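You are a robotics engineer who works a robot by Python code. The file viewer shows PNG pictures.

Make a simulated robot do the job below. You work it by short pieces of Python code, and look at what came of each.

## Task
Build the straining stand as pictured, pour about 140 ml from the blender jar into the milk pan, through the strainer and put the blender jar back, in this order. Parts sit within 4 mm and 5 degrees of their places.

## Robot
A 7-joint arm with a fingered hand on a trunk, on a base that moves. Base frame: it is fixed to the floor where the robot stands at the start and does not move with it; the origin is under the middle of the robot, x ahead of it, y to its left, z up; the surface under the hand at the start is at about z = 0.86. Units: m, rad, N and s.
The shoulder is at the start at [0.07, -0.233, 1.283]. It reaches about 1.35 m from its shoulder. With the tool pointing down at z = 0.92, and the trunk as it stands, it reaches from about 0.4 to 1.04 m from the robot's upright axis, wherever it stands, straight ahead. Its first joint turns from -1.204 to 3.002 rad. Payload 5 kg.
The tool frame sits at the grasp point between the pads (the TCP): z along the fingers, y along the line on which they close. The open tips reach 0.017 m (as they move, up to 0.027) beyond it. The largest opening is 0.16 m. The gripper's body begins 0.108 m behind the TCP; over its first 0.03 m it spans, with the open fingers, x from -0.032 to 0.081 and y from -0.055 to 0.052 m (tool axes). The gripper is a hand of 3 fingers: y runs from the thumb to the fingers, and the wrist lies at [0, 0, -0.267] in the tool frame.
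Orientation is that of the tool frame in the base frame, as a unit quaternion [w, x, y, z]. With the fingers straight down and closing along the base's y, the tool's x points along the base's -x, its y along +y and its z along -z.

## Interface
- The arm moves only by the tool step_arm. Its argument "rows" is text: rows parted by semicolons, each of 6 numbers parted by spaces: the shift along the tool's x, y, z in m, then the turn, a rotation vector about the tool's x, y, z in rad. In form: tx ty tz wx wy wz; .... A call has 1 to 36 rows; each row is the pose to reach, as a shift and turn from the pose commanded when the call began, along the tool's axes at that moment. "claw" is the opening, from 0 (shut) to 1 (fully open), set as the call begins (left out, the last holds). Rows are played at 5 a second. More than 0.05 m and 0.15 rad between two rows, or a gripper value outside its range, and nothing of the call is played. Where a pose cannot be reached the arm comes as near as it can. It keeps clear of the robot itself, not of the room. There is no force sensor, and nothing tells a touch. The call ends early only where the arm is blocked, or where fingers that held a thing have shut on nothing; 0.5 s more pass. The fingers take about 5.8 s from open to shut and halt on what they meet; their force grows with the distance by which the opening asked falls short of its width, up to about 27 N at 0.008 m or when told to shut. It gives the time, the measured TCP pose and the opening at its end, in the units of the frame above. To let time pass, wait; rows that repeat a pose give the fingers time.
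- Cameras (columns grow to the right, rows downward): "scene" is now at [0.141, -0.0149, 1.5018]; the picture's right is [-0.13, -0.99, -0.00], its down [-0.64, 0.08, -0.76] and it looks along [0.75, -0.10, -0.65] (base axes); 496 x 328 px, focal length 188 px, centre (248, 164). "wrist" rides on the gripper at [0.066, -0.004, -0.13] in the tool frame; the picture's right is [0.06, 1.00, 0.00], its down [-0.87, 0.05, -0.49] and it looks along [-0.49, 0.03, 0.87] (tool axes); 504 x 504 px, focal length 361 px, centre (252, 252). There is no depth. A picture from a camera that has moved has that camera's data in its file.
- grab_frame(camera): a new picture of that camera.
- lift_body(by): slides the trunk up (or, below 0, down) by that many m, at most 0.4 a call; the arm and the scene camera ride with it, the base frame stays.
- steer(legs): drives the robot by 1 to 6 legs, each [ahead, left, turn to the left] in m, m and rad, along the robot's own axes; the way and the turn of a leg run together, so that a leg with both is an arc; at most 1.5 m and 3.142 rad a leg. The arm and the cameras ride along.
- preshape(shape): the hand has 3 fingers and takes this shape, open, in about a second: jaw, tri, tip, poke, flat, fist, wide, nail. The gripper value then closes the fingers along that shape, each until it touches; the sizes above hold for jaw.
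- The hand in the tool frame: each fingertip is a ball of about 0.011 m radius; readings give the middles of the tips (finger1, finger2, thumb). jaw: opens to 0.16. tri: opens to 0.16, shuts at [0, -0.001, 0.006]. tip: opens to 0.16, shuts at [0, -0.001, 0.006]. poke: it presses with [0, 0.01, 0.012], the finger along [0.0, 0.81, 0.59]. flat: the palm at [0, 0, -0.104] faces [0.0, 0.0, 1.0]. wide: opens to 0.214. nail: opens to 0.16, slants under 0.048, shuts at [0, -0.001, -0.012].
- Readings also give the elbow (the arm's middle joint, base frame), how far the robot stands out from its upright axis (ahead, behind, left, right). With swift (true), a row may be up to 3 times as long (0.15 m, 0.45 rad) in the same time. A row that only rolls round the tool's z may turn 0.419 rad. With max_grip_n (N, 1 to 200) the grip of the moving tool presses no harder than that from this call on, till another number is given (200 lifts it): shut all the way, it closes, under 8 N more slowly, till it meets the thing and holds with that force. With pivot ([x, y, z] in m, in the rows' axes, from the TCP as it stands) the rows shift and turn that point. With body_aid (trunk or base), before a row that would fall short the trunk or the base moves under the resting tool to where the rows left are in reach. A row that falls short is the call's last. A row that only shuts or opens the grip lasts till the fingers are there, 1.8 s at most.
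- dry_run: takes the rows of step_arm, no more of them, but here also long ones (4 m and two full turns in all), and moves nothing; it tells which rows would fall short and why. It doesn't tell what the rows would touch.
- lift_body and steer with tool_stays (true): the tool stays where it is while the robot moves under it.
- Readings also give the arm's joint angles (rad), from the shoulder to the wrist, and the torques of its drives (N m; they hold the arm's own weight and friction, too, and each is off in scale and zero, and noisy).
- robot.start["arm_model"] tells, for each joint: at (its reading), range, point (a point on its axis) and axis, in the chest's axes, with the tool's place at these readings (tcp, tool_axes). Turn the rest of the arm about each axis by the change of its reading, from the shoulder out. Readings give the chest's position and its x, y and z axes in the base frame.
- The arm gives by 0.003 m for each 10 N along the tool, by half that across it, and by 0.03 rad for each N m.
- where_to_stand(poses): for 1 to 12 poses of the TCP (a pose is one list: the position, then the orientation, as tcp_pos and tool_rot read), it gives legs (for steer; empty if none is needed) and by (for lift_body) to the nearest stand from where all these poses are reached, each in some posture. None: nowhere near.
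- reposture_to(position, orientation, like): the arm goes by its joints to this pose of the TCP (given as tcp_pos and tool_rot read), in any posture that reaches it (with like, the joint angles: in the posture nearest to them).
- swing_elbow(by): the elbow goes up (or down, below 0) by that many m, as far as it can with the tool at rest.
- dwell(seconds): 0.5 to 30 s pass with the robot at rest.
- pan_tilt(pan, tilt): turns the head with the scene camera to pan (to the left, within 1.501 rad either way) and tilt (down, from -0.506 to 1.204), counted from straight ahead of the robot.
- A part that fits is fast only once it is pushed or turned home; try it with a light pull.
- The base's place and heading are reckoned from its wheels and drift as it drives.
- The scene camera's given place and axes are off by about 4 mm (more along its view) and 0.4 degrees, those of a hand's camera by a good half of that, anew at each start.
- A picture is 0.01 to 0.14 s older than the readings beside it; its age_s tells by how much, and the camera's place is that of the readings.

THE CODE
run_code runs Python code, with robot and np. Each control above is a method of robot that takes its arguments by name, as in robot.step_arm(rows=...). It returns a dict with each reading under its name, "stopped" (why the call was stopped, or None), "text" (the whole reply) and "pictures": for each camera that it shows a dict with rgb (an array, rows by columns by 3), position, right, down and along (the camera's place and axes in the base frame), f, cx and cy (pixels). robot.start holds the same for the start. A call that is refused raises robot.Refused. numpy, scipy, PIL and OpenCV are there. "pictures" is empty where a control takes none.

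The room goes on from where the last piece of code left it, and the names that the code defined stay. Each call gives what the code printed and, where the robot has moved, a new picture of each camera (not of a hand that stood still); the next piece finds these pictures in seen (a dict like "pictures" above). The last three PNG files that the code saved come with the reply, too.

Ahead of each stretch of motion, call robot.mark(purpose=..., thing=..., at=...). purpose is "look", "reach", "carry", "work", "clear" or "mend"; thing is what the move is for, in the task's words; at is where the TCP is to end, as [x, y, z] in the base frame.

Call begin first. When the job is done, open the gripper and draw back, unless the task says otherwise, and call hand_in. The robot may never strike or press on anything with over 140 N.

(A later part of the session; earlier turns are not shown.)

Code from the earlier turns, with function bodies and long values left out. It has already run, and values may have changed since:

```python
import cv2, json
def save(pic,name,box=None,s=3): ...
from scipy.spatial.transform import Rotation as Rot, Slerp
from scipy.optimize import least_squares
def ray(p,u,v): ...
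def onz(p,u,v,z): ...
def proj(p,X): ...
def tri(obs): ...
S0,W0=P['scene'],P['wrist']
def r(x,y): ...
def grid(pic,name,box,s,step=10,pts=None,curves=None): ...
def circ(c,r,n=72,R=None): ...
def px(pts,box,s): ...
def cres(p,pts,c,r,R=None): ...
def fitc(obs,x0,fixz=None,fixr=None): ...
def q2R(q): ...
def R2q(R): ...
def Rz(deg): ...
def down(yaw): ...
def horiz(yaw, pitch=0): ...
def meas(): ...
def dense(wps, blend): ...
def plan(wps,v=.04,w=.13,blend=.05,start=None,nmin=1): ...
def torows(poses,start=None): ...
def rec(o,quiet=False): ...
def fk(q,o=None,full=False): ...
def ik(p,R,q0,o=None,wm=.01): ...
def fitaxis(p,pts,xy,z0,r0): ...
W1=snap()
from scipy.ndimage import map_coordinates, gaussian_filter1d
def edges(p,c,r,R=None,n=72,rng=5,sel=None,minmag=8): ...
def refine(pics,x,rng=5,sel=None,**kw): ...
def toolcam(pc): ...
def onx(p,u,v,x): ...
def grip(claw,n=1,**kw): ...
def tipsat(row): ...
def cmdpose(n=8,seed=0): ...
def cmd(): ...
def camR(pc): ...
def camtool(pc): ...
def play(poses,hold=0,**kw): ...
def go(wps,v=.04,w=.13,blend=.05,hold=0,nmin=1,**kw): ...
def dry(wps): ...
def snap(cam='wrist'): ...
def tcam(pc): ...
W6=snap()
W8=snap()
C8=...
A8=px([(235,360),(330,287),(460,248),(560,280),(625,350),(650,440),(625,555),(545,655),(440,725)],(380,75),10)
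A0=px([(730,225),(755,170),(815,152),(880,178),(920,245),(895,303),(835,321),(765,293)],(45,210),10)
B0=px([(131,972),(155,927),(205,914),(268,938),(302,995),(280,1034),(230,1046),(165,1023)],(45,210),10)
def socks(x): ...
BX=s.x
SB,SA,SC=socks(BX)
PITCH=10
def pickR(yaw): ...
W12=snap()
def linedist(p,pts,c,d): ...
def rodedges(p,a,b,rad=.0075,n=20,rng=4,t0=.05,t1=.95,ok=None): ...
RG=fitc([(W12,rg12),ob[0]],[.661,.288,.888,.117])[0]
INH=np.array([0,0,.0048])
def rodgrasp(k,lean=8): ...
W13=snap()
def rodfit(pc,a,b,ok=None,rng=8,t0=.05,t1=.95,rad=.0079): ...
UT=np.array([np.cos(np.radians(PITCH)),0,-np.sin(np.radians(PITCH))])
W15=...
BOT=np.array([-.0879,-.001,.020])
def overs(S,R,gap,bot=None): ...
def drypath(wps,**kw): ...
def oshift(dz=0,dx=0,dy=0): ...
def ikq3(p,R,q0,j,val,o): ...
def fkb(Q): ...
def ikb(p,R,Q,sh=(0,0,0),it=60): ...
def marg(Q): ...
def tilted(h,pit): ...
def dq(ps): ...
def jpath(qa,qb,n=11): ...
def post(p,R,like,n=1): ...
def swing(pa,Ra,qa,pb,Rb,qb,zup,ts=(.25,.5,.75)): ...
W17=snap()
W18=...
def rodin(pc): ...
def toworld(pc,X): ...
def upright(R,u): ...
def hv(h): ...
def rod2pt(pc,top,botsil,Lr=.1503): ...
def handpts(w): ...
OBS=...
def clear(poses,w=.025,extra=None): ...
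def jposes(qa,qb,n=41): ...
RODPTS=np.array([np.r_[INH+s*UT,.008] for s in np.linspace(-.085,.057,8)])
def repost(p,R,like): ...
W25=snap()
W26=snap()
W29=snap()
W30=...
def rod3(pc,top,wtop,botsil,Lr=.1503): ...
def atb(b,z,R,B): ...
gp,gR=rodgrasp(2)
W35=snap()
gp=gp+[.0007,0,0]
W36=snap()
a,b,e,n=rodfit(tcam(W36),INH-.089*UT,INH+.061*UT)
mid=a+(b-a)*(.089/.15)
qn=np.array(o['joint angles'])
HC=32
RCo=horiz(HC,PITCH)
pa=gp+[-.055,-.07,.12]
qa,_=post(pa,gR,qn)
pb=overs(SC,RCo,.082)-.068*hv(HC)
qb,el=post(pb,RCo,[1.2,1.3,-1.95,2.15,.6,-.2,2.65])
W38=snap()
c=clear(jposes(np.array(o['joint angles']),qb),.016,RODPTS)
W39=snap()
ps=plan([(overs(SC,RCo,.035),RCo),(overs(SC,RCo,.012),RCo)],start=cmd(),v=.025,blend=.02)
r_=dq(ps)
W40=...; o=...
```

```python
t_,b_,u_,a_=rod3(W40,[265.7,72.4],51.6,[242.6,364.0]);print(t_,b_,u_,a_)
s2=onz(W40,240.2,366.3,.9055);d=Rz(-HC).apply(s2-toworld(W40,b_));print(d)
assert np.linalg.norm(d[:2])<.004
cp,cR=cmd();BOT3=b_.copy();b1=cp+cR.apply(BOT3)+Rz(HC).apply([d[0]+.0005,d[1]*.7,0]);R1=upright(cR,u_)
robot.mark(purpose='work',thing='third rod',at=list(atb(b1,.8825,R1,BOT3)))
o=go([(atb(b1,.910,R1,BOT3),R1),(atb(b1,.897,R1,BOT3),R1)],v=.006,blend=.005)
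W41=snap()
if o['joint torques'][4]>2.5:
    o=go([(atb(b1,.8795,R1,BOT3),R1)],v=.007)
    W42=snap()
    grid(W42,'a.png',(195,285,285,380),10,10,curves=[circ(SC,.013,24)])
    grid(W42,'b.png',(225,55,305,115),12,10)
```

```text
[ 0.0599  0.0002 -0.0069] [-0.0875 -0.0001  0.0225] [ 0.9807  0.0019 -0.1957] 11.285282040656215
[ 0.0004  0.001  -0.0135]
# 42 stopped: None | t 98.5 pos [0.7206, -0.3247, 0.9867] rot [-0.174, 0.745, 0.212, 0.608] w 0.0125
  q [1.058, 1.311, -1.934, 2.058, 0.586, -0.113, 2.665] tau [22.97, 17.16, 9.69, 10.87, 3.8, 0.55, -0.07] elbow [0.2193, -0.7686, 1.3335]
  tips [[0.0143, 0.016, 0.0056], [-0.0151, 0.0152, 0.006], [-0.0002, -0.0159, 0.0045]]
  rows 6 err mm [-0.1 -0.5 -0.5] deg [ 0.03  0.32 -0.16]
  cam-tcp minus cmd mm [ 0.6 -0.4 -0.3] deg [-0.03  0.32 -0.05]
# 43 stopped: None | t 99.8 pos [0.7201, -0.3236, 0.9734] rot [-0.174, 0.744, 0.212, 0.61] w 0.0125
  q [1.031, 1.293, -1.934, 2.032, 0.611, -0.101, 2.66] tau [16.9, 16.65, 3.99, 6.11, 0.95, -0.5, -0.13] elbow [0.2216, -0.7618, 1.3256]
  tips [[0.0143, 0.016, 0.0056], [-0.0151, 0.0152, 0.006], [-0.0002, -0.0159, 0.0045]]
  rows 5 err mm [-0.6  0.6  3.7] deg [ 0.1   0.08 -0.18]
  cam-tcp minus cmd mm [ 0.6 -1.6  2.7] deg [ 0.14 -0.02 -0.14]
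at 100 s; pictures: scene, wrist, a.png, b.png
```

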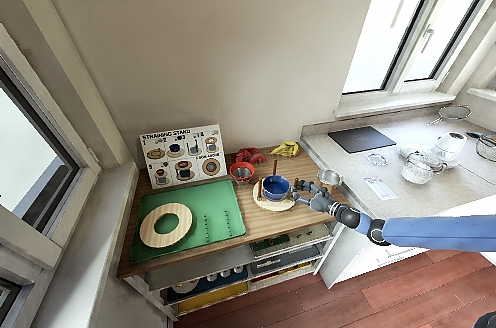

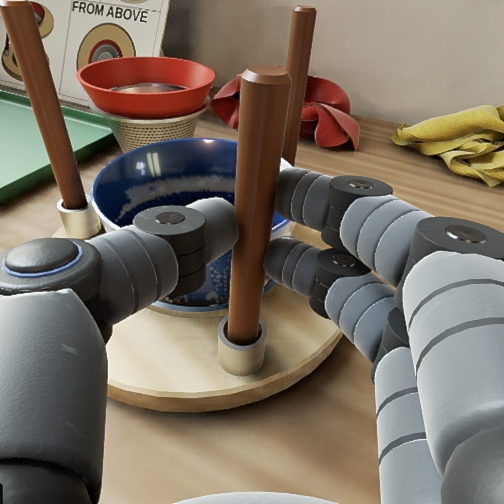

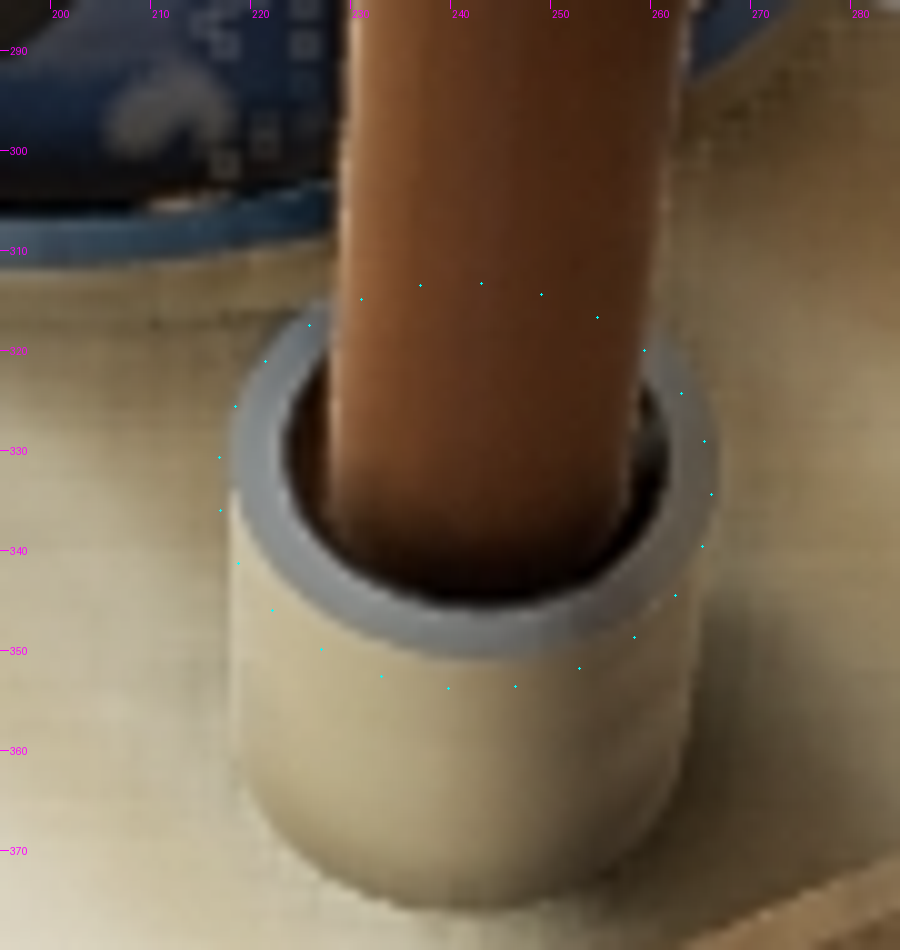

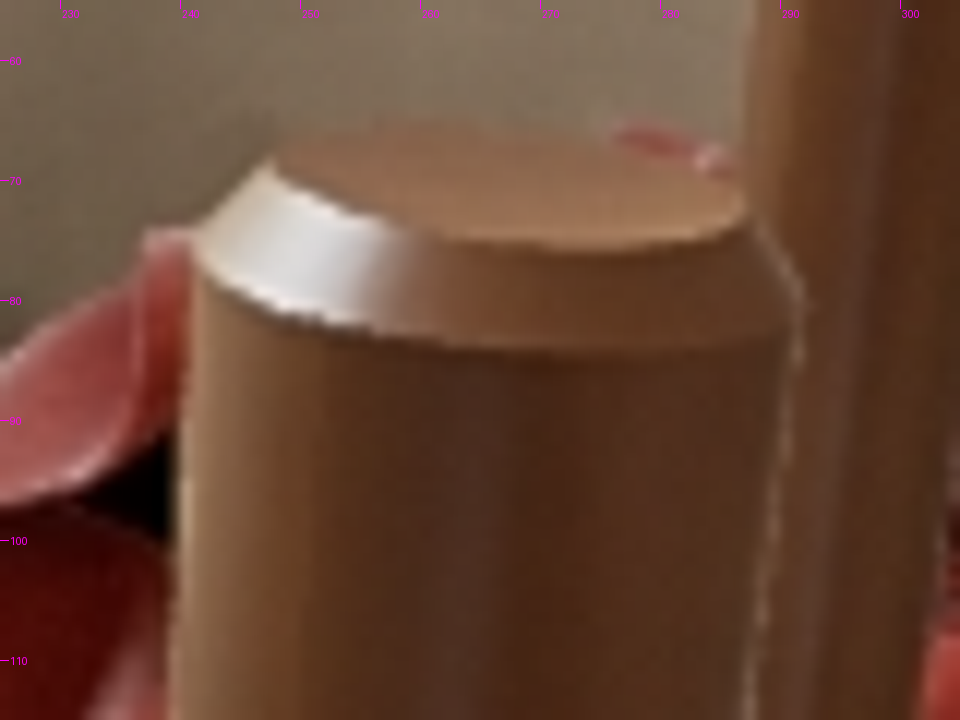

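```python
OBS['rodC']=(SC[:2],.008,1.033)
cp,cR=cmd();qn=np.array(o['joint angles'])
PHI=-142.1;gR=down(PHI+90);gp=np.r_[RG[:2],.889]+.084*hv(PHI)
qg,el=post(gp+[0,0,.08],gR,[1.65,.1,-1.95,1.8,-1.15,.1,2.4]);print(qg,el)
for back,up in ((.07,.07),(.08,.09),(.09,.11)):
    pa=cp-back*hv(HC)+[0,0,up];qa,_=post(pa,cR,qn);c=clear(jposes(qa,qg),.08);print(back,up,qa,c)
    if min(c['rodA'],c['rodC'])>.028: break
assert min(c['rodA'],c['rodC'])>.028 and c['z']>.905
robot.mark(purpose='clear',thing='third rod',at=list(pa))
o=play([(cp+[0,0,.002],cR)],hold=1,claw=.028/.16)
W43=snap()
ps=plan([(cp-.035*hv(HC)+[0,0,.03],cR),(pa,cR)],v=.035,start=cmd());print(clear(ps,.08));assert dq(ps)=='OK'
o=play(ps,claw=.078/.16)
W44=snap();S44=snap('scene')
tops=[circ(np.r_[S[:2],1.033],.0061,12) for S in (SA,SB,SC)]
grid(W44,'a.png',(0,60,504,440),3,20,curves=tops)
grid(W43,'b.png',(0,0,400,400),3,20,curves=tops)
```

```text
[ 1.6651 -0.0755 -1.9045  1.7078 -1.2231  0.0502  2.6851] [ 0.6228 -0.1599  1.4743]
0.07 0.07 [ 1.0739  1.4833 -1.9371  2.1833  0.545  -0.0563  2.6504] {'rodB': 0.128, 'pan': 0.01, 'strainer': 0.081, 'jar': 0.048, 'rodA': -0.014, 'rodC': -0.013, 'z': 0.901}
0.08 0.09 [ 1.095   1.5257 -1.9296  2.2168  0.5133 -0.0535  2.6588] {'rodB': 0.134, 'pan': 0.023, 'strainer': 0.088, 'jar': 0.059, 'rodA': -0.003, 'rodC': -0.003, 'z': 0.906}
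0.09 0.11 [ 1.1169  1.5687 -1.9204  2.2487  0.4794 -0.0497  2.6696] {'rodB': 0.139, 'pan': 0.033, 'strainer': 0.094, 'jar': 0.074, 'rodA': -0.004, 'rodC': 0.001, 'z': 0.911}
Traceback (most recent call last):
  File "code57", line 9, in <module>
    assert min(c['rodA'],c['rodC'])>.028 and c['z']>.905
           ^^^^^^^^^^^^^^^^^^^^^^^^^^^^^^^^^^^^^^^^^^^^^
AssertionError
at 100 s; pictures: none, as the robot has not moved
```

```python
BC=np.array([.7832,-.2465,0])
for PHI_,rot in ((-142.1,-46.5),(-120,-46.5),(-82.1,-46.5)):
    R_=down(PHI_+90);g_=np.r_[RG[:2],.889]+.084*hv(PHI_)
    pl=BC+[0,0,1.06]+.084*hv(PHI_+rot)
    print(PHI_,post(g_,R_,[1.65,.1,-1.95,1.8,-1.15,.1,2.4])[0],post(pl,down(PHI_+90+rot),[1.9,.65,-2.1,1.9,-1.15,.2,2.5])[0])
    ps=plan([(cp-.04*hv(HC)+[0,0,.03],cR),(cp-.09*hv(HC)+[0,0,.08],horiz(HC,18)),([.60,-.12,1.06],horiz(62,45)),(g_+[0,0,.12],R_),(g_+[0,0,.05],R_),(g_,R_)],start=cmd(),blend=.05)
    print(len(ps),clear(ps,.08),robot.dry_run(rows=torows(ps[:36],cmd()))['text'][:200])
```

```text
-142.1 [ 1.5696 -0.0954 -1.9757  1.6424 -1.1695 -0.0269  2.6414] [ 1.9132  0.7144 -2.0861  1.9761 -1.2128  0.1269  2.9384]
24 {'rodB': 0.154, 'pan': 0.04, 'strainer': 0.193, 'jar': 0.031, 'rodA': 0.078, 'rodC': 0.031, 'z': 0.871} every row is in reach
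fingertips at the last pose, as now bent (base frame): [[0.599, 0.26, 0.883], [0.618, 0.237, 0.883], [0.583, 0.229, 0.885]]
-120 [ 1.6068 -0.0717 -2.0236  1.6378 -1.1166  0.0088  2.2263] [ 1.9496  0.7516 -2.1415  1.9733 -1.1892  0.1365  2.5038]
27 {'rodB': 0.153, 'pan': 0.04, 'strainer': 0.187, 'jar': 0.031, 'rodA': 0.078, 'rodC': 0.031, 'z': 0.871} every row is in reach
fingertips at the last pose, as now bent (base frame): [[0.615, 0.239, 0.883], [0.641, 0.224, 0.883], [0.612, 0.204, 0.885]]
-82.1 [ 1.6681 -0.0882 -2.119   1.5527 -1.0183  0.1087  1.5058] [ 1.998   0.767  -2.2332  1.8943 -1.144   0.1785  1.7374]
31 {'rodB': 0.154, 'pan': 0.04, 'strainer': 0.175, 'jar': 0.031, 'rodA': 0.078, 'rodC': 0.031, 'z': 0.871} every row is in reach
fingertips at the last pose, as now bent (base frame): [[0.657, 0.221, 0.883], [0.686, 0.225, 0.883], [0.676, 0.191, 0.885]]
at 100 s; pictures: scene, wrist
```

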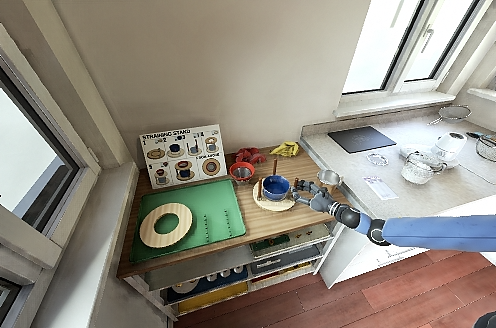

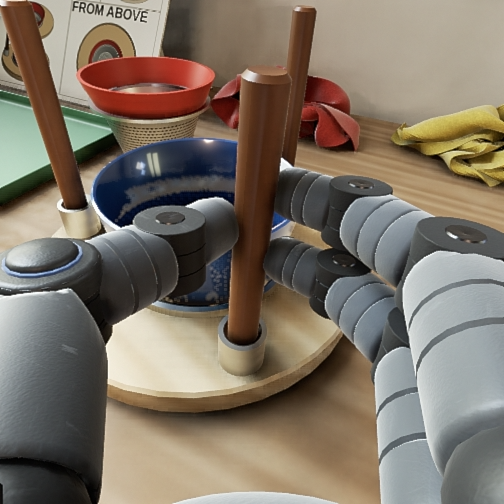

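```python
PHI=-120;gR=down(PHI+90);gp=np.r_[RG[:2],.889]+.084*hv(PHI)
pl=BC+[0,0,1.06]+.084*hv(PHI-46.5)
t=dry([(cp-.09*hv(HC)+[0,0,.08],horiz(HC,18)),([.60,-.12,1.06],horiz(62,45)),(gp+[0,0,.12],gR),(gp,gR),(gp+[0,0,.17],gR),(pl,down(PHI+90-46.5)),(pl-[0,0,.02],down(PHI+90-46.5))])
robot.mark(purpose='clear',thing='third rod',at=list(cp-.09*hv(HC)+[0,0,.08]))
o=play([(cp+[0,0,.002],cR)],hold=1,claw=.028/.16)
W43=snap()
o=go([(cp-.04*hv(HC)+[0,0,.03],cR),(cp-.09*hv(HC)+[0,.005,.08],horiz(HC,18))],v=.035,claw=.078/.16)
W44=snap();S44=snap('scene')
tops=[circ(np.r_[S[:2],1.033],.0061,12) for S in (SA,SB,SC)]
grid(W44,'a.png',(0,40,504,440),3,20,curves=tops)
grid(W43,'b.png',(0,0,400,400),3,20,curves=tops)
```

```text
every row is in reach
fingertips at the last pose, as now bent (base frame): [[0.713, -0.248, 1.034], [0.72, -0.277, 1.034], [0.686, -0.27, 1.036]]
# 44 stopped: None | t 100.7 pos [0.7212, -0.3233, 0.9719] rot [-0.174, 0.745, 0.212, 0.608] w 0.0227
  q [1.031, 1.293, -1.932, 2.033, 0.607, -0.103, 2.66] tau [22.34, 18.1, 8.99, 11.0, 3.84, 0.58, -0.18] elbow [0.2216, -0.7618, 1.3256]
  tips [[0.0153, 0.0216, 0.0059], [-0.0154, 0.0222, 0.0057], [-0.0002, -0.0216, 0.0055]]
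  rows 2 err mm [0.5 0.9 0.2] deg [ 0.03  0.32 -0.16]
  cam-tcp minus cmd mm [ 0.9 -0.8  0.7] deg [-0.    0.23 -0.22]
# 45 stopped: None | t 102.8 pos [0.6429, -0.368, 1.0508] rot [-0.161, 0.778, 0.22, 0.566] w 0.077
  q [1.094, 1.56, -1.862, 2.255, 0.351, -0.126, 2.697] tau [13.26, 16.93, 9.61, 10.37, 3.7, 0.78, -0.12] elbow [0.1018, -0.7933, 1.4038]
  tips [[0.0148, 0.0492, 0.0061], [-0.0151, 0.0491, 0.0051], [0.0001, -0.0516, 0.0051]]
  rows 6 err mm [-1.4 -1.1  1.1] deg [ 0.12 -0.04 -0.36]
  cam-tcp minus cmd mm [-0.4 -2.3  0.8] deg [ 0.2  -0.09 -0.26]
at 103 s; pictures: scene, wrist, a.png, b.png
```

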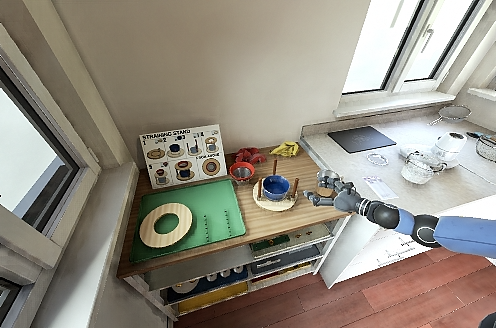

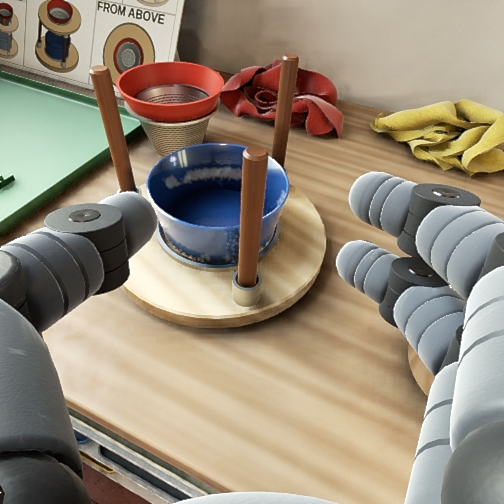

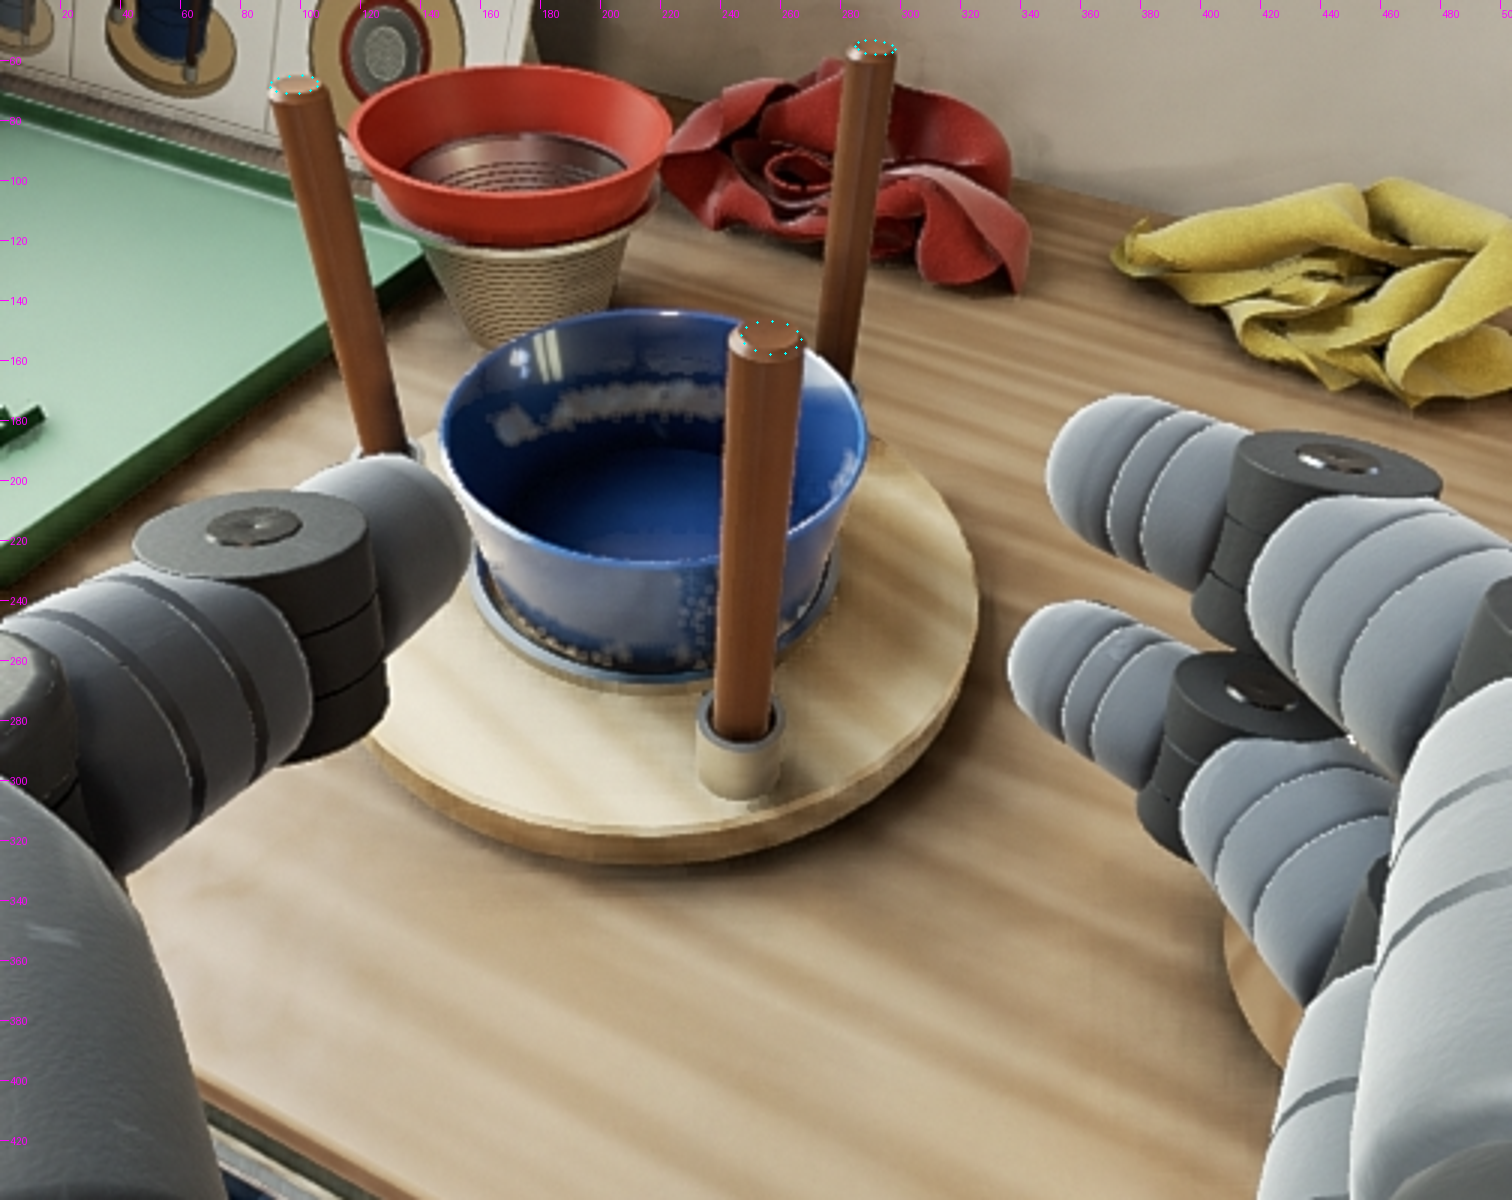

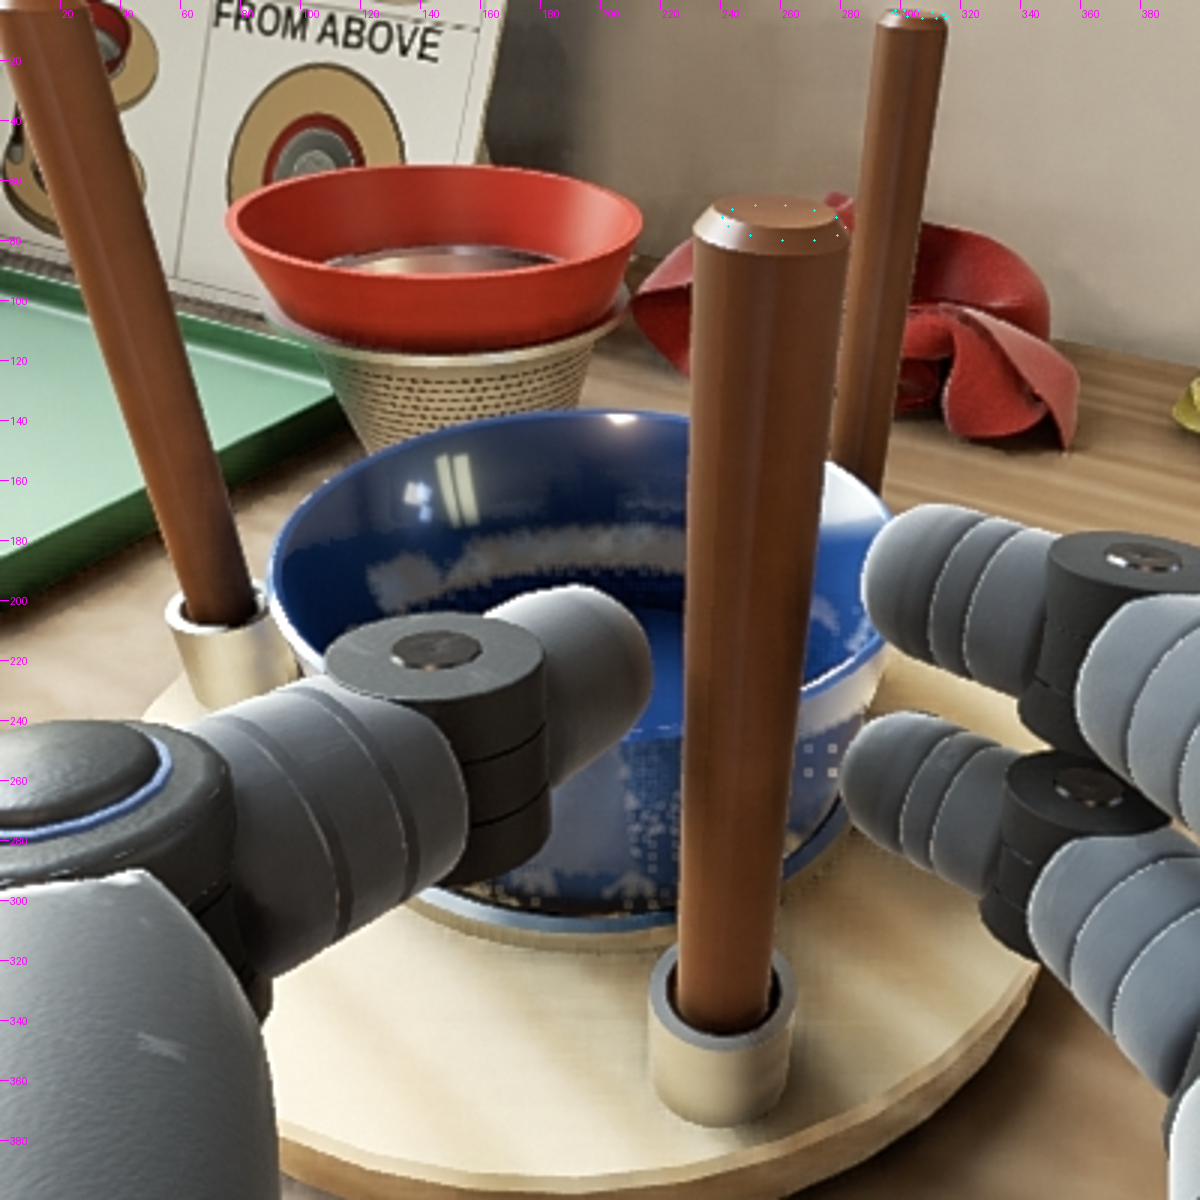

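```python
robot.mark(purpose='reach',thing='top ring',at=list(gp))
ps=plan([([.60,-.12,1.06],horiz(62,45)),(gp+[0,0,.12],gR),(gp+[0,0,.045],gR)],start=cmd(),blend=.07,v=.045);print(clear(ps,.08));r_=dq(ps);print(r_);assert r_=='OK'
o=play(ps)
W45=snap();S45=snap('scene')
RS=[np.r_[RG[:2],.8645]+.0983*hv(a) for a in (-82.1,37.9,157.9)]
grid(W45,'a.png',(0,0,504,504),2.5,20,curves=[circ(RG[:3],.1146),circ(RG[:3],.0558)]+[circ(s,.013,12) for s in RS])
```

```text
{'rodB': 0.195, 'pan': 0.106, 'strainer': 0.187, 'jar': 0.072, 'rodA': 0.077, 'rodC': 0.042, 'z': 0.916}
OK
# 46 stopped: None | t 107.6 pos [0.6202, 0.2195, 0.9297] rot [-0.002, 0.257, 0.966, 0.0] w 0.0777
  q [1.656, -0.051, -1.979, 1.688, -1.152, 0.038, 2.251] tau [48.06, 2.32, 11.89, 0.37, 0.32, -0.16, 0.04] elbow [0.6286, -0.1707, 1.464]
  tips [[0.0148, 0.0492, 0.0061], [-0.0151, 0.0491, 0.0051], [0.0001, -0.0516, 0.0051]]
  rows 22 err mm [-0.3  2.  -4.3] deg [0.06 0.22 0.2 ]
  cam-tcp minus cmd mm [ 0.   1.3 -2.6] deg [0.14 0.24 0.05]
at 108 s; pictures: scene, wrist, a.png
```

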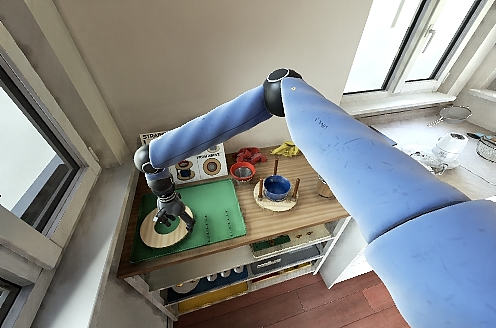

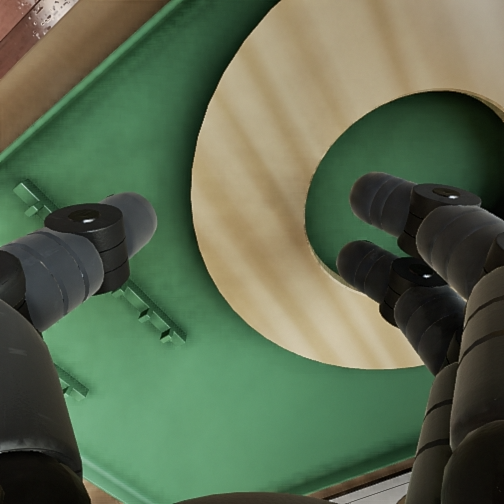

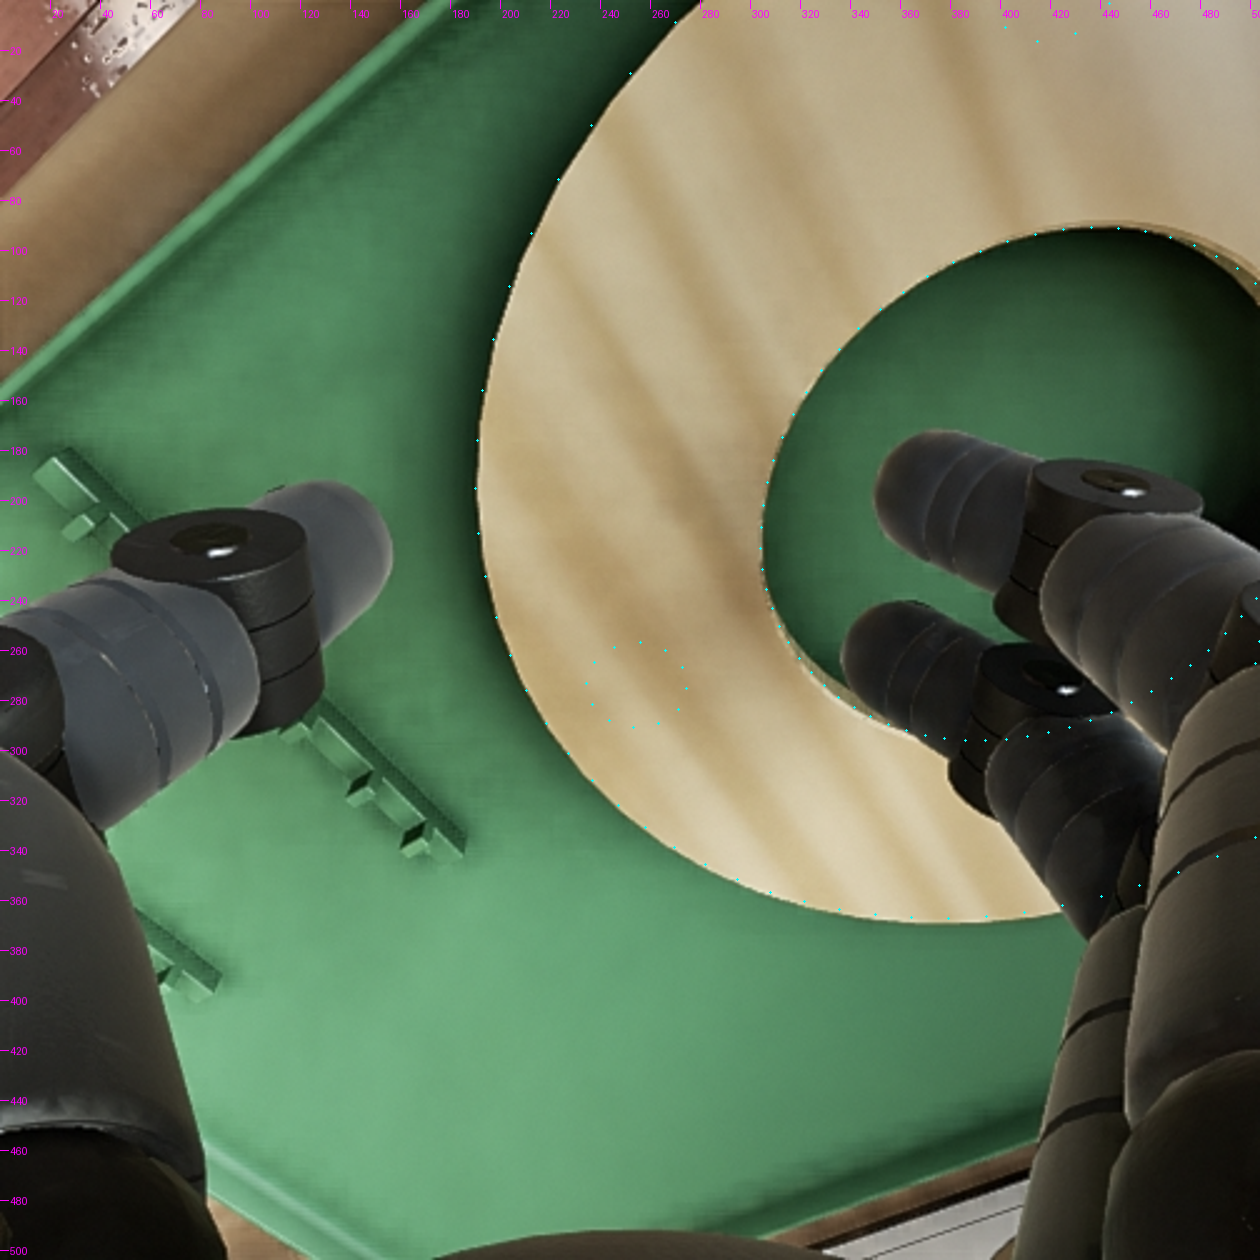

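```python
def fingermask(pc):
    im=pc['rgb'].astype(int); return None
def woodedge(pc,x,rng=4):
    e=edges(pc,x[:3],x[3],n=120,rng=rng); c=proj(pc,x[:3]); out=[]
    for q in e:
        d=(c-q)/np.linalg.norm(c-q); a=(q+d*4).astype(int); b=(q-d*4).astype(int)
        if min(a.min(),b.min())<0 or max(a.max(),b.max())>503: continue
        A=pc['rgb'][a[1],a[0]].astype(int);B=pc['rgb'][b[1],b[0]].astype(int)
        if A[0]>140 and A[0]>A[2]+4 and (B[1]>B[0]+8 or B[0]>B[2]+30): out.append(q)
    return np.array(out)
RV=[W0,W1,W6,W12,W13,W15,W25,W26,W35,W45]
RO=[(pc,woodedge(pc,RG)) for pc in RV];print([len(e) for _,e in RO])
def adj(pc,e,w,dp=0):
    R=camtool(pc)[1];d=dict(pc);d['position']=pc['position']+R.apply(e)+dp;Q=Rot.from_rotvec(R.apply(w))
    for k in('right','down','along'): d[k]=Q.apply(pc[k])
    return d
def pres(pc,pts,c,r_):
    D=pc['along']+np.outer((pts[:,0]-pc['cx'])/pc['f'],pc['right'])+np.outer((pts[:,1]-pc['cy'])/pc['f'],pc['down'])
    X=pc['position']+D*((c[2]-pc['position'][2])/D[:,2])[:,None];n=X-c;n/=np.linalg.norm(n,axis=1)[:,None]
    a=proj(pc,c+r_*n);t=proj(pc,c+r_*n+1e-4*np.c_[-n[:,1],n[:,0],0*n[:,0]])-a;t/=np.linalg.norm(t,axis=1)[:,None]
    return (pts-a)[:,0]*t[:,1]-(pts-a)[:,1]*t[:,0]
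tipobs=np.array([[479.5,206.5],[456.5,270.3],[24.4,215.8],[309.7,195.7],[302.2,261],[192.8,224.8]])
tipX=np.array([[.015,.091,.0065],[-.015,.091,.0065],[0,-.092,.005],[.015,.0228,.0062],[-.015,.0228,.0062],[0,-.0238,.005]])
def f(x):
    e,w=x[4:7],x[7:10];out=[e/[.0015,.0015,.003],w/.003,(proj(adj(tcam(W12),e,w),tipX)-tipobs).ravel()/1.5]
    for i,(pc,pts) in enumerate(RO):
        dp=x[10+3*i:13+3*i];out.append(dp/.0008)
        if len(pts): out.append(pres(adj(pc,e,w,dp),pts,x[:3],x[3])/1.)
    return np.concatenate(out)
s=least_squares(f,np.r_[RG,np.zeros(6+3*len(RO))],x_scale=.001,loss='soft_l1');print(s.x[:10],np.round(s.x[10:].reshape(-1,3)*1e3,1),np.median(abs(s.fun)))
print('sd',np.sqrt(np.diag(np.linalg.inv(s.jac.T@s.jac)))[:10])
RG2=s.x[:4];ME,MW=s.x[4:7],s.x[7:10]
TT=lambda pc:adj(tcam(pc),ME,MW)
print(fitc([(TT(W45),RO[-1][1])],[0,.084,.043,RG2[3]],fixr=RG2[3]))
for nm,pc in (('a',W13),('b',W26)):
    grid(pc,nm+'.png',(100,340,300,430),7,10,curves=[circ(s_,.013,16) for s_ in RS[:1]])
```

```text
[43, 7, 0, 108, 18, 75, 60, 40, 56, 52]
[ 0.6629  0.2891  0.8897  0.1133 -0.0019  0.0006  0.0009 -0.0002  0.0024  0.0012] [[ 0.2  0.7  0.4]
 [-0.1  0.1  0. ]
 [-0.   0.  -0. ]
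 [ 0.4  0.6  1.3]
 [-0.1 -0.5 -0.8]
 [ 0.3  0.3 -0.5]
 [ 0.1 -0.3 -1.3]
 [-0.3 -0.2  0.4]
 [ 0.   0.   0.4]
 [-0.4 -0.8 -0.1]] 0.1588063914295286
sd [0.0006 0.001  0.0008 0.0004 0.0003 0.0004 0.0005 0.001  0.0012 0.0023]
(array([-0.0016,  0.0832,  0.0409,  0.1133]), np.float64(0.18))
at 108 s; pictures: a.png, b.png
```

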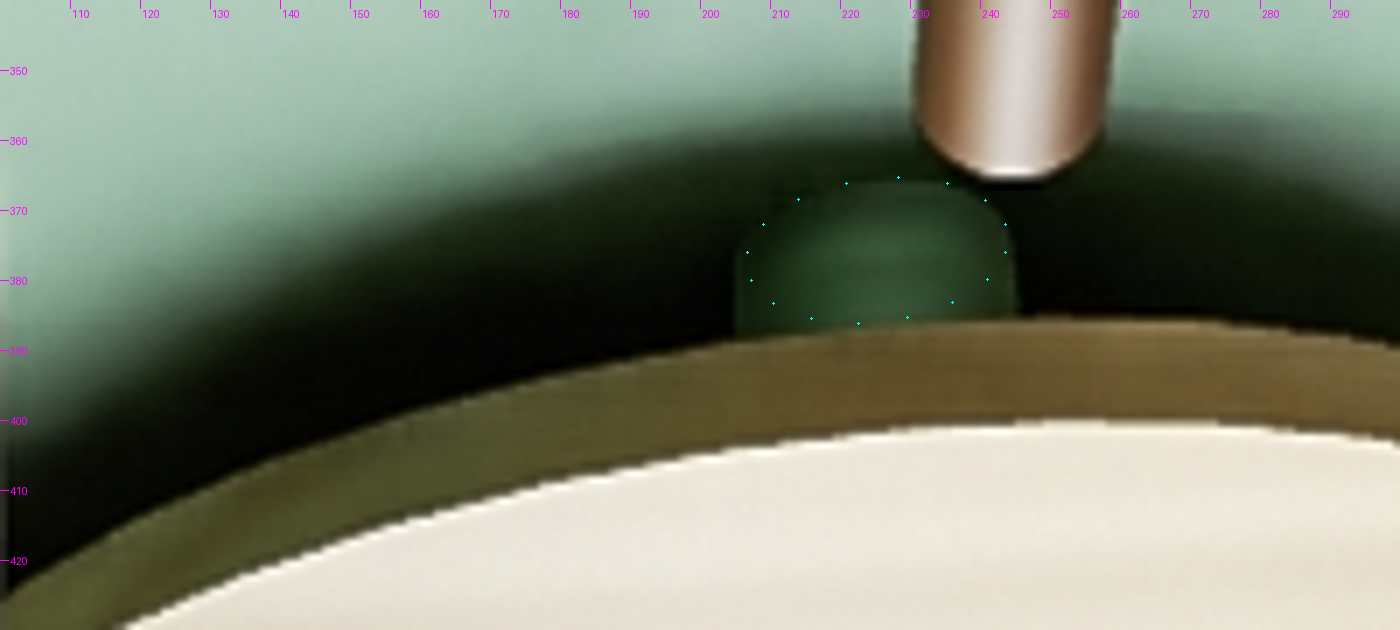

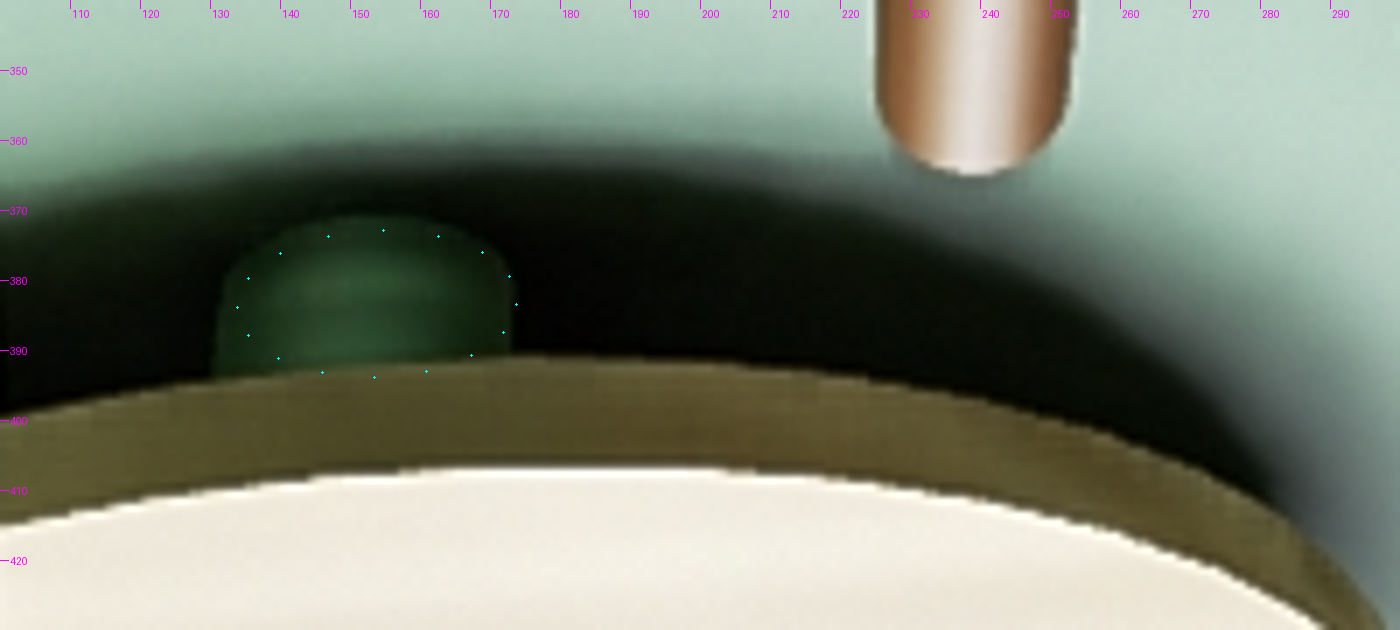

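```python
gp=np.r_[RG2[:2],.8905]+.0835*hv(PHI)
o=go([(gp,gR)],v=.015)
W46=snap()
def ringedges(pc,c,r_,R=None,inner=False,rng=5):
    T=TT(pc);e=edges(T,c,r_,R,n=180,rng=rng);cc=proj(T,c);out=[]
    for q in e:
        d=(cc-q)/np.linalg.norm(cc-q)*(-1 if inner else 1);a=(q+d*5).astype(int)
        if a.min()<0 or a.max()>503: continue
        A=pc['rgb'][a[1],a[0]].astype(int)
        if A[0]>120 and A[0]>A[2]+12 and not (185<q[1]<270 and q[0]<200) and not(q[0]>330 and q[1]>165): out.append(q)
    return np.array(out)
x=np.array([0,.0835,.001,.1133])
for rg_ in (10,3):
    e=ringedges(W46,x[:3],x[3],rng=rg_);x,er=fitc([(TT(W46),e)],x,fixr=.1133);print(x,er,len(e))
if abs(x[2]-.0005)<.0017 and abs(x[1]-.0835)<.004:
    o=grip(0,max_grip_n=27);W47=snap()
```

```text
# 47 stopped: None | t 109.1 pos [0.6215, 0.2155, 0.8907] rot [-0.002, 0.259, 0.966, 0.0] w 0.0777
  q [1.614, -0.059, -2.018, 1.656, -1.119, 0.003, 2.231] tau [46.36, 1.55, 10.07, 0.89, 0.4, -0.11, -0.07] elbow [0.6283, -0.1633, 1.4409]
  tips [[0.0148, 0.0492, 0.0061], [-0.0151, 0.0491, 0.0051], [0.0001, -0.0516, 0.0051]]
  rows 5 err mm [ 0.3 -1.3  0.2] deg [ 0.06  0.22 -0.02]
  cam-tcp minus cmd mm [ 0.7 -0.5  0.7] deg [0.08 0.12 0.04]
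[0.001  0.0845 0.0007 0.1133] 0.2 48
[0.001  0.0845 0.0007 0.1133] 0.2 47
# 48 stopped: None | t 110.6 pos [0.6216, 0.2158, 0.8904] rot [-0.002, 0.259, 0.966, 0.001] w 0.0534
  q [1.613, -0.059, -2.018, 1.655, -1.119, 0.002, 2.231] tau [47.55, 0.23, 12.64, 1.2, 0.45, -0.12, -0.07] elbow [0.6283, -0.1633, 1.4409]
  tips [[0.0155, 0.0381, 0.0063], [-0.0151, 0.0378, 0.0054], [0.0002, -0.0381, 0.0048]]
  cam-tcp minus cmd mm [ 0.8 -0.2  0.5] deg [ 0.12  0.08 -0.03]
at 111 s; pictures: scene, wrist
```

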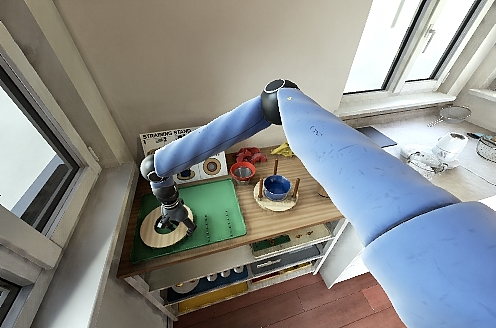

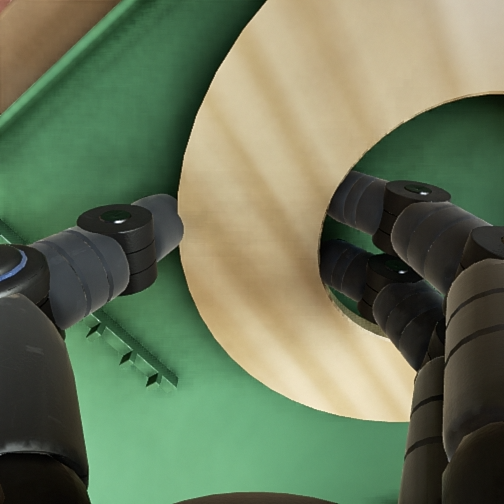

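```python
robot.mark(purpose='carry',thing='top ring',at=list(BC+[0,0,1.043]+.084*hv(PHI-46.5)))
o=go([(gp+[0,0,.04],gR)],v=.016)
W48=snap();S48=snap('scene')
from scipy.ndimage import gaussian_filter
RC0=x[:3].copy()   # ring centre in the tool before closing (W46)
def ringtrack(ref,pc,x0=np.zeros(6)):
    T=TT(ref);T2=TT(pc)
    # texture on the top face
    uu,vv=np.meshgrid(np.arange(170,500,3.),np.arange(4,425,3.));uv=np.c_[uu.ravel(),vv.ravel()]
    D=T['along']+np.outer((uv[:,0]-252)/T['f'],T['right'])+np.outer((uv[:,1]-252)/T['f'],T['down'])
    X=T['position']+D*((RC0[2]-T['position'][2])/D[:,2])[:,None];rr=np.linalg.norm((X-RC0)[:,:2],axis=1)
    m=(rr>.064)&(rr<.105)&~((uv[:,0]>380)&(uv[:,1]>250));X=X[m];uv=uv[m]
    def hp(p,TTp,c,R):
        a=p['rgb'].astype(float);g=np.log(a[...,2]+5)-np.log(a[...,0]+5)
        M=np.zeros((504,504),np.uint8);cv2.fillPoly(M,[np.round(proj(TTp,circ(c,.110,90,R))).astype(np.int32)],1);cv2.fillPoly(M,[np.round(proj(TTp,circ(c,.059,90,R))).astype(np.int32)],0);M[250:,385:]=0;M=M.astype(float)
        return gaussian_filter(g*M,2.5)/(gaussian_filter(M,2.5)+1e-6)-gaussian_filter(g*M,14)/(gaussian_filter(M,14)+1e-6)
    xx=np.array(x0,float)
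    e0=[ringedges(ref,RC0,.1133,rng=3),ringedges(ref,RC0,.0552,inner=True,rng=4)]
    e0[1]=e0[1][(e0[1][:,0]<450)&(e0[1][:,1]<270)]
    rin=fitaxis(T,e0[1],RC0[:2],RC0[2],.055)[0];rh=np.mean([np.linalg.norm((onz(T,*q,RC0[2])-RC0)[:2]) for q in e0[1]])
    A=map_coordinates(hp(ref,T,RC0,None),[uv[:,1]-.5,uv[:,0]-.5],order=1);A/=A.std()
    for rg_ in (12,4,3):
        R=Rot.from_rotvec(xx[3:]).as_matrix();c=RC0+xx[:3]
        eo=ringedges(pc,c,.1133,R,rng=rg_);ei=ringedges(pc,c,rh,R,inner=True,rng=rg_);ei=ei[(ei[:,0]<450)&(ei[:,1]<270)]
        H=hp(pc,T2,c,R)
        def f(y):
            R=Rot.from_rotvec(y[3:]).as_matrix();c=RC0+y[:3];q=proj(T2,(X-RC0)@R.T+c)
            B=map_coordinates(H,[q[:,1]-.5,q[:,0]-.5],order=1,mode='nearest');B/=B.std()
            return np.r_[cres(T2,eo,c,.1133,R),cres(T2,ei,c,rh,R),(A-B)*.15]
        s=least_squares(lambda y:f(y-1),xx+1,x_scale=[.001]*3+[.01]*3,diff_step=2e-5,loss='soft_l1',f_scale=.4);xx=s.x-1
    n=len(eo)+len(ei)
    print('ring shift mm',np.round(xx[:3]*1e3,1),'rot deg',np.round(np.degrees(xx[3:]),2),'edge',round(np.median(abs(s.fun[:n])),2),n,'tex',round(s.fun[n:].std()/.15,2),'rh',round(rh,4));return xx
for pc in (W46,W47,W48): xx=ringtrack(W46,pc)
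```

```text
# 49 stopped: None | t 112.3 pos [0.621, 0.2169, 0.9292] rot [0.0, 0.259, 0.966, -0.001] w 0.0534
  q [1.655, -0.045, -1.974, 1.691, -1.159, 0.031, 2.25] tau [48.14, 1.49, 12.59, 0.62, 0.43, -0.1, 0.09] elbow [0.6281, -0.173, 1.4633]
  tips [[0.0155, 0.0381, 0.0063], [-0.0151, 0.0378, 0.0054], [0.0002, -0.0376, 0.0044]]
  rows 5 err mm [-0.2  0.1 -1.3] deg [-0.11  0.03 -0.02]
  cam-tcp minus cmd mm [ 0.2 -1.1  1.2] deg [-0.01  0.02  0.03]
ring shift mm [0.1 0.  0.1] rot deg [ 0.03 -0.1  -0.05] edge 0.23 78 tex 0.01 rh 0.056
ring shift mm [-0.3 -1.  -0. ] rot deg [-0.22 -0.1   0.02] edge 0.21 82 tex 0.11 rh 0.056
ring shift mm [-0.3 -0.8  1.5] rot deg [ 0.59  0.44 -0.03] edge 0.22 82 tex 0.19 rh 0.056
at 112 s; pictures: scene, wrist
```

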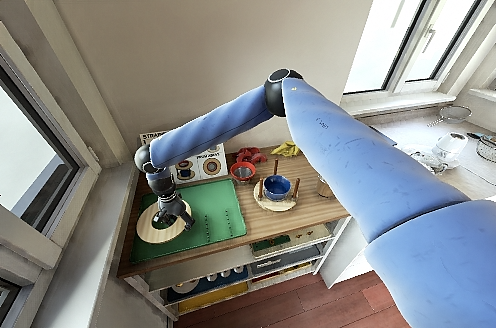

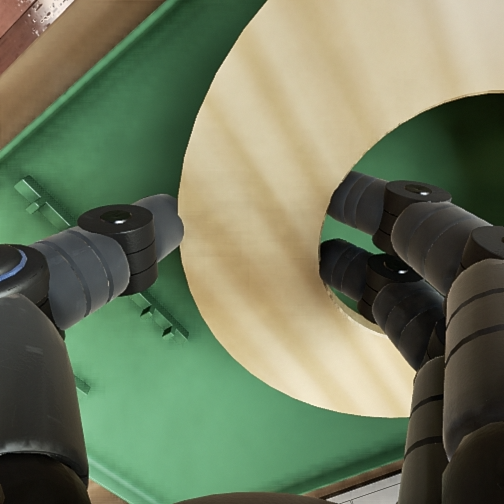

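```python
AW=lambda pc:adj(pc,ME,MW)
def f(x):
    B,A,C=socks(x)
    return np.r_[cres(AW(W8),C8,C,x[5]),cres(AW(W8),A8,A,x[5]),cres(AW(W0),A0,A,x[5]),cres(AW(W0),B0,B,x[5])]
s=least_squares(f,BX,x_scale=.001,diff_step=1e-5);BX2=s.x;print(BX2,np.degrees(BX2[4]),socks(BX2))
for nm,pc,uv in (('B',W17,(235.3,419.2)),('B',W18,(237.5,368.2)),('A',W29,(237.5,399.3)),('A',W30,(239.5,368)),('C',W40,(240.2,366.3)),('C',W44,(247,278.5))): print(nm,onz(AW(pc),*uv,BX2[2]))
R46=camtool(W46)[1]
def ringpose_for(xx,center,ang,ztop):
    # tool pose that puts the ring level, centred, with its -82 deg socket at 'ang'
    Rring=Rz(ang+82.0)*R46          # wanted orientation of the ring's reference frame
    Rt=Rring*Rot.from_rotvec(xx[3:]).inv()
    return np.r_[center[:2],ztop]-Rt.apply(RC0+xx[:3]),Rt
pT,RT=ringpose_for(xx,BX2,np.degrees(BX2[4])-120,1.08);print(pT)
ps=plan([(gp+[0,-.05,.16],down(-36)),(pT+[-.055,.17,.01],down(-66)),(pT+[-.025,.075,.002],RT)],start=cmd(),blend=.07,v=.035,w=.08)
for p,R in ps: 
    c=p+R.apply(RC0);d=np.linalg.norm((c-SA)[:2])
    assert d>.14 or c[2]>1.075
assert dq(ps)=='OK'
o=play(ps)
W49=snap();S49=snap('scene');xx=ringtrack(W46,W49,xx)
tops=[circ(np.r_[S[:2],1.0315],.0061,12) for S in socks(BX2)]+[circ(S,.013,16) for S in socks(BX2)]
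grid(AW(W49),'a.png',(0,0,504,504),2.5,20,curves=tops)
```

```text
[ 0.7846 -0.246   0.9049  0.0984 -0.1507  0.013 ] -8.633815027647664 [array([ 0.8819, -0.2608,  0.9049]), array([ 0.7487, -0.1543,  0.9049]), array([ 0.7231, -0.3229,  0.9049])]
B [ 0.8827 -0.2609  0.9049]
B [ 0.8816 -0.2607  0.9049]
A [ 0.7496 -0.1539  0.9049]
A [ 0.7498 -0.1556  0.9049]
C [ 0.7239 -0.3235  0.9049]
C [ 0.7248 -0.3216  0.9049]
[ 0.7033 -0.2661  1.0812]
# 50 stopped: None | t 115.9 pos [0.6778, -0.1909, 1.0838] rot [0.004, 0.621, 0.784, 0.001] w 0.0533
  q [1.929, 0.674, -2.03, 2.044, -1.246, 0.133, 2.67] tau [44.26, -3.5, 11.15, -2.55, 0.5, -0.31, -0.19] elbow [0.5079, -0.555, 1.5783]
  tips [[0.0155, 0.0381, 0.0063], [-0.0151, 0.0378, 0.0054], [0.0002, -0.0376, 0.0044]]
  rows 16 err mm [-0.5  0.2  0.6] deg [-0.04  0.22 -0.14]
  cam-tcp minus cmd mm [ 0.4 -0.2  1.2] deg [ 0.04  0.2  -0.13]
ring shift mm [ 0.4 -0.3  2.8] rot deg [ 1.95  0.03 -0.41] edge 0.25 82 tex 0.44 rh 0.056
at 116 s; pictures: scene, wrist, a.png
```

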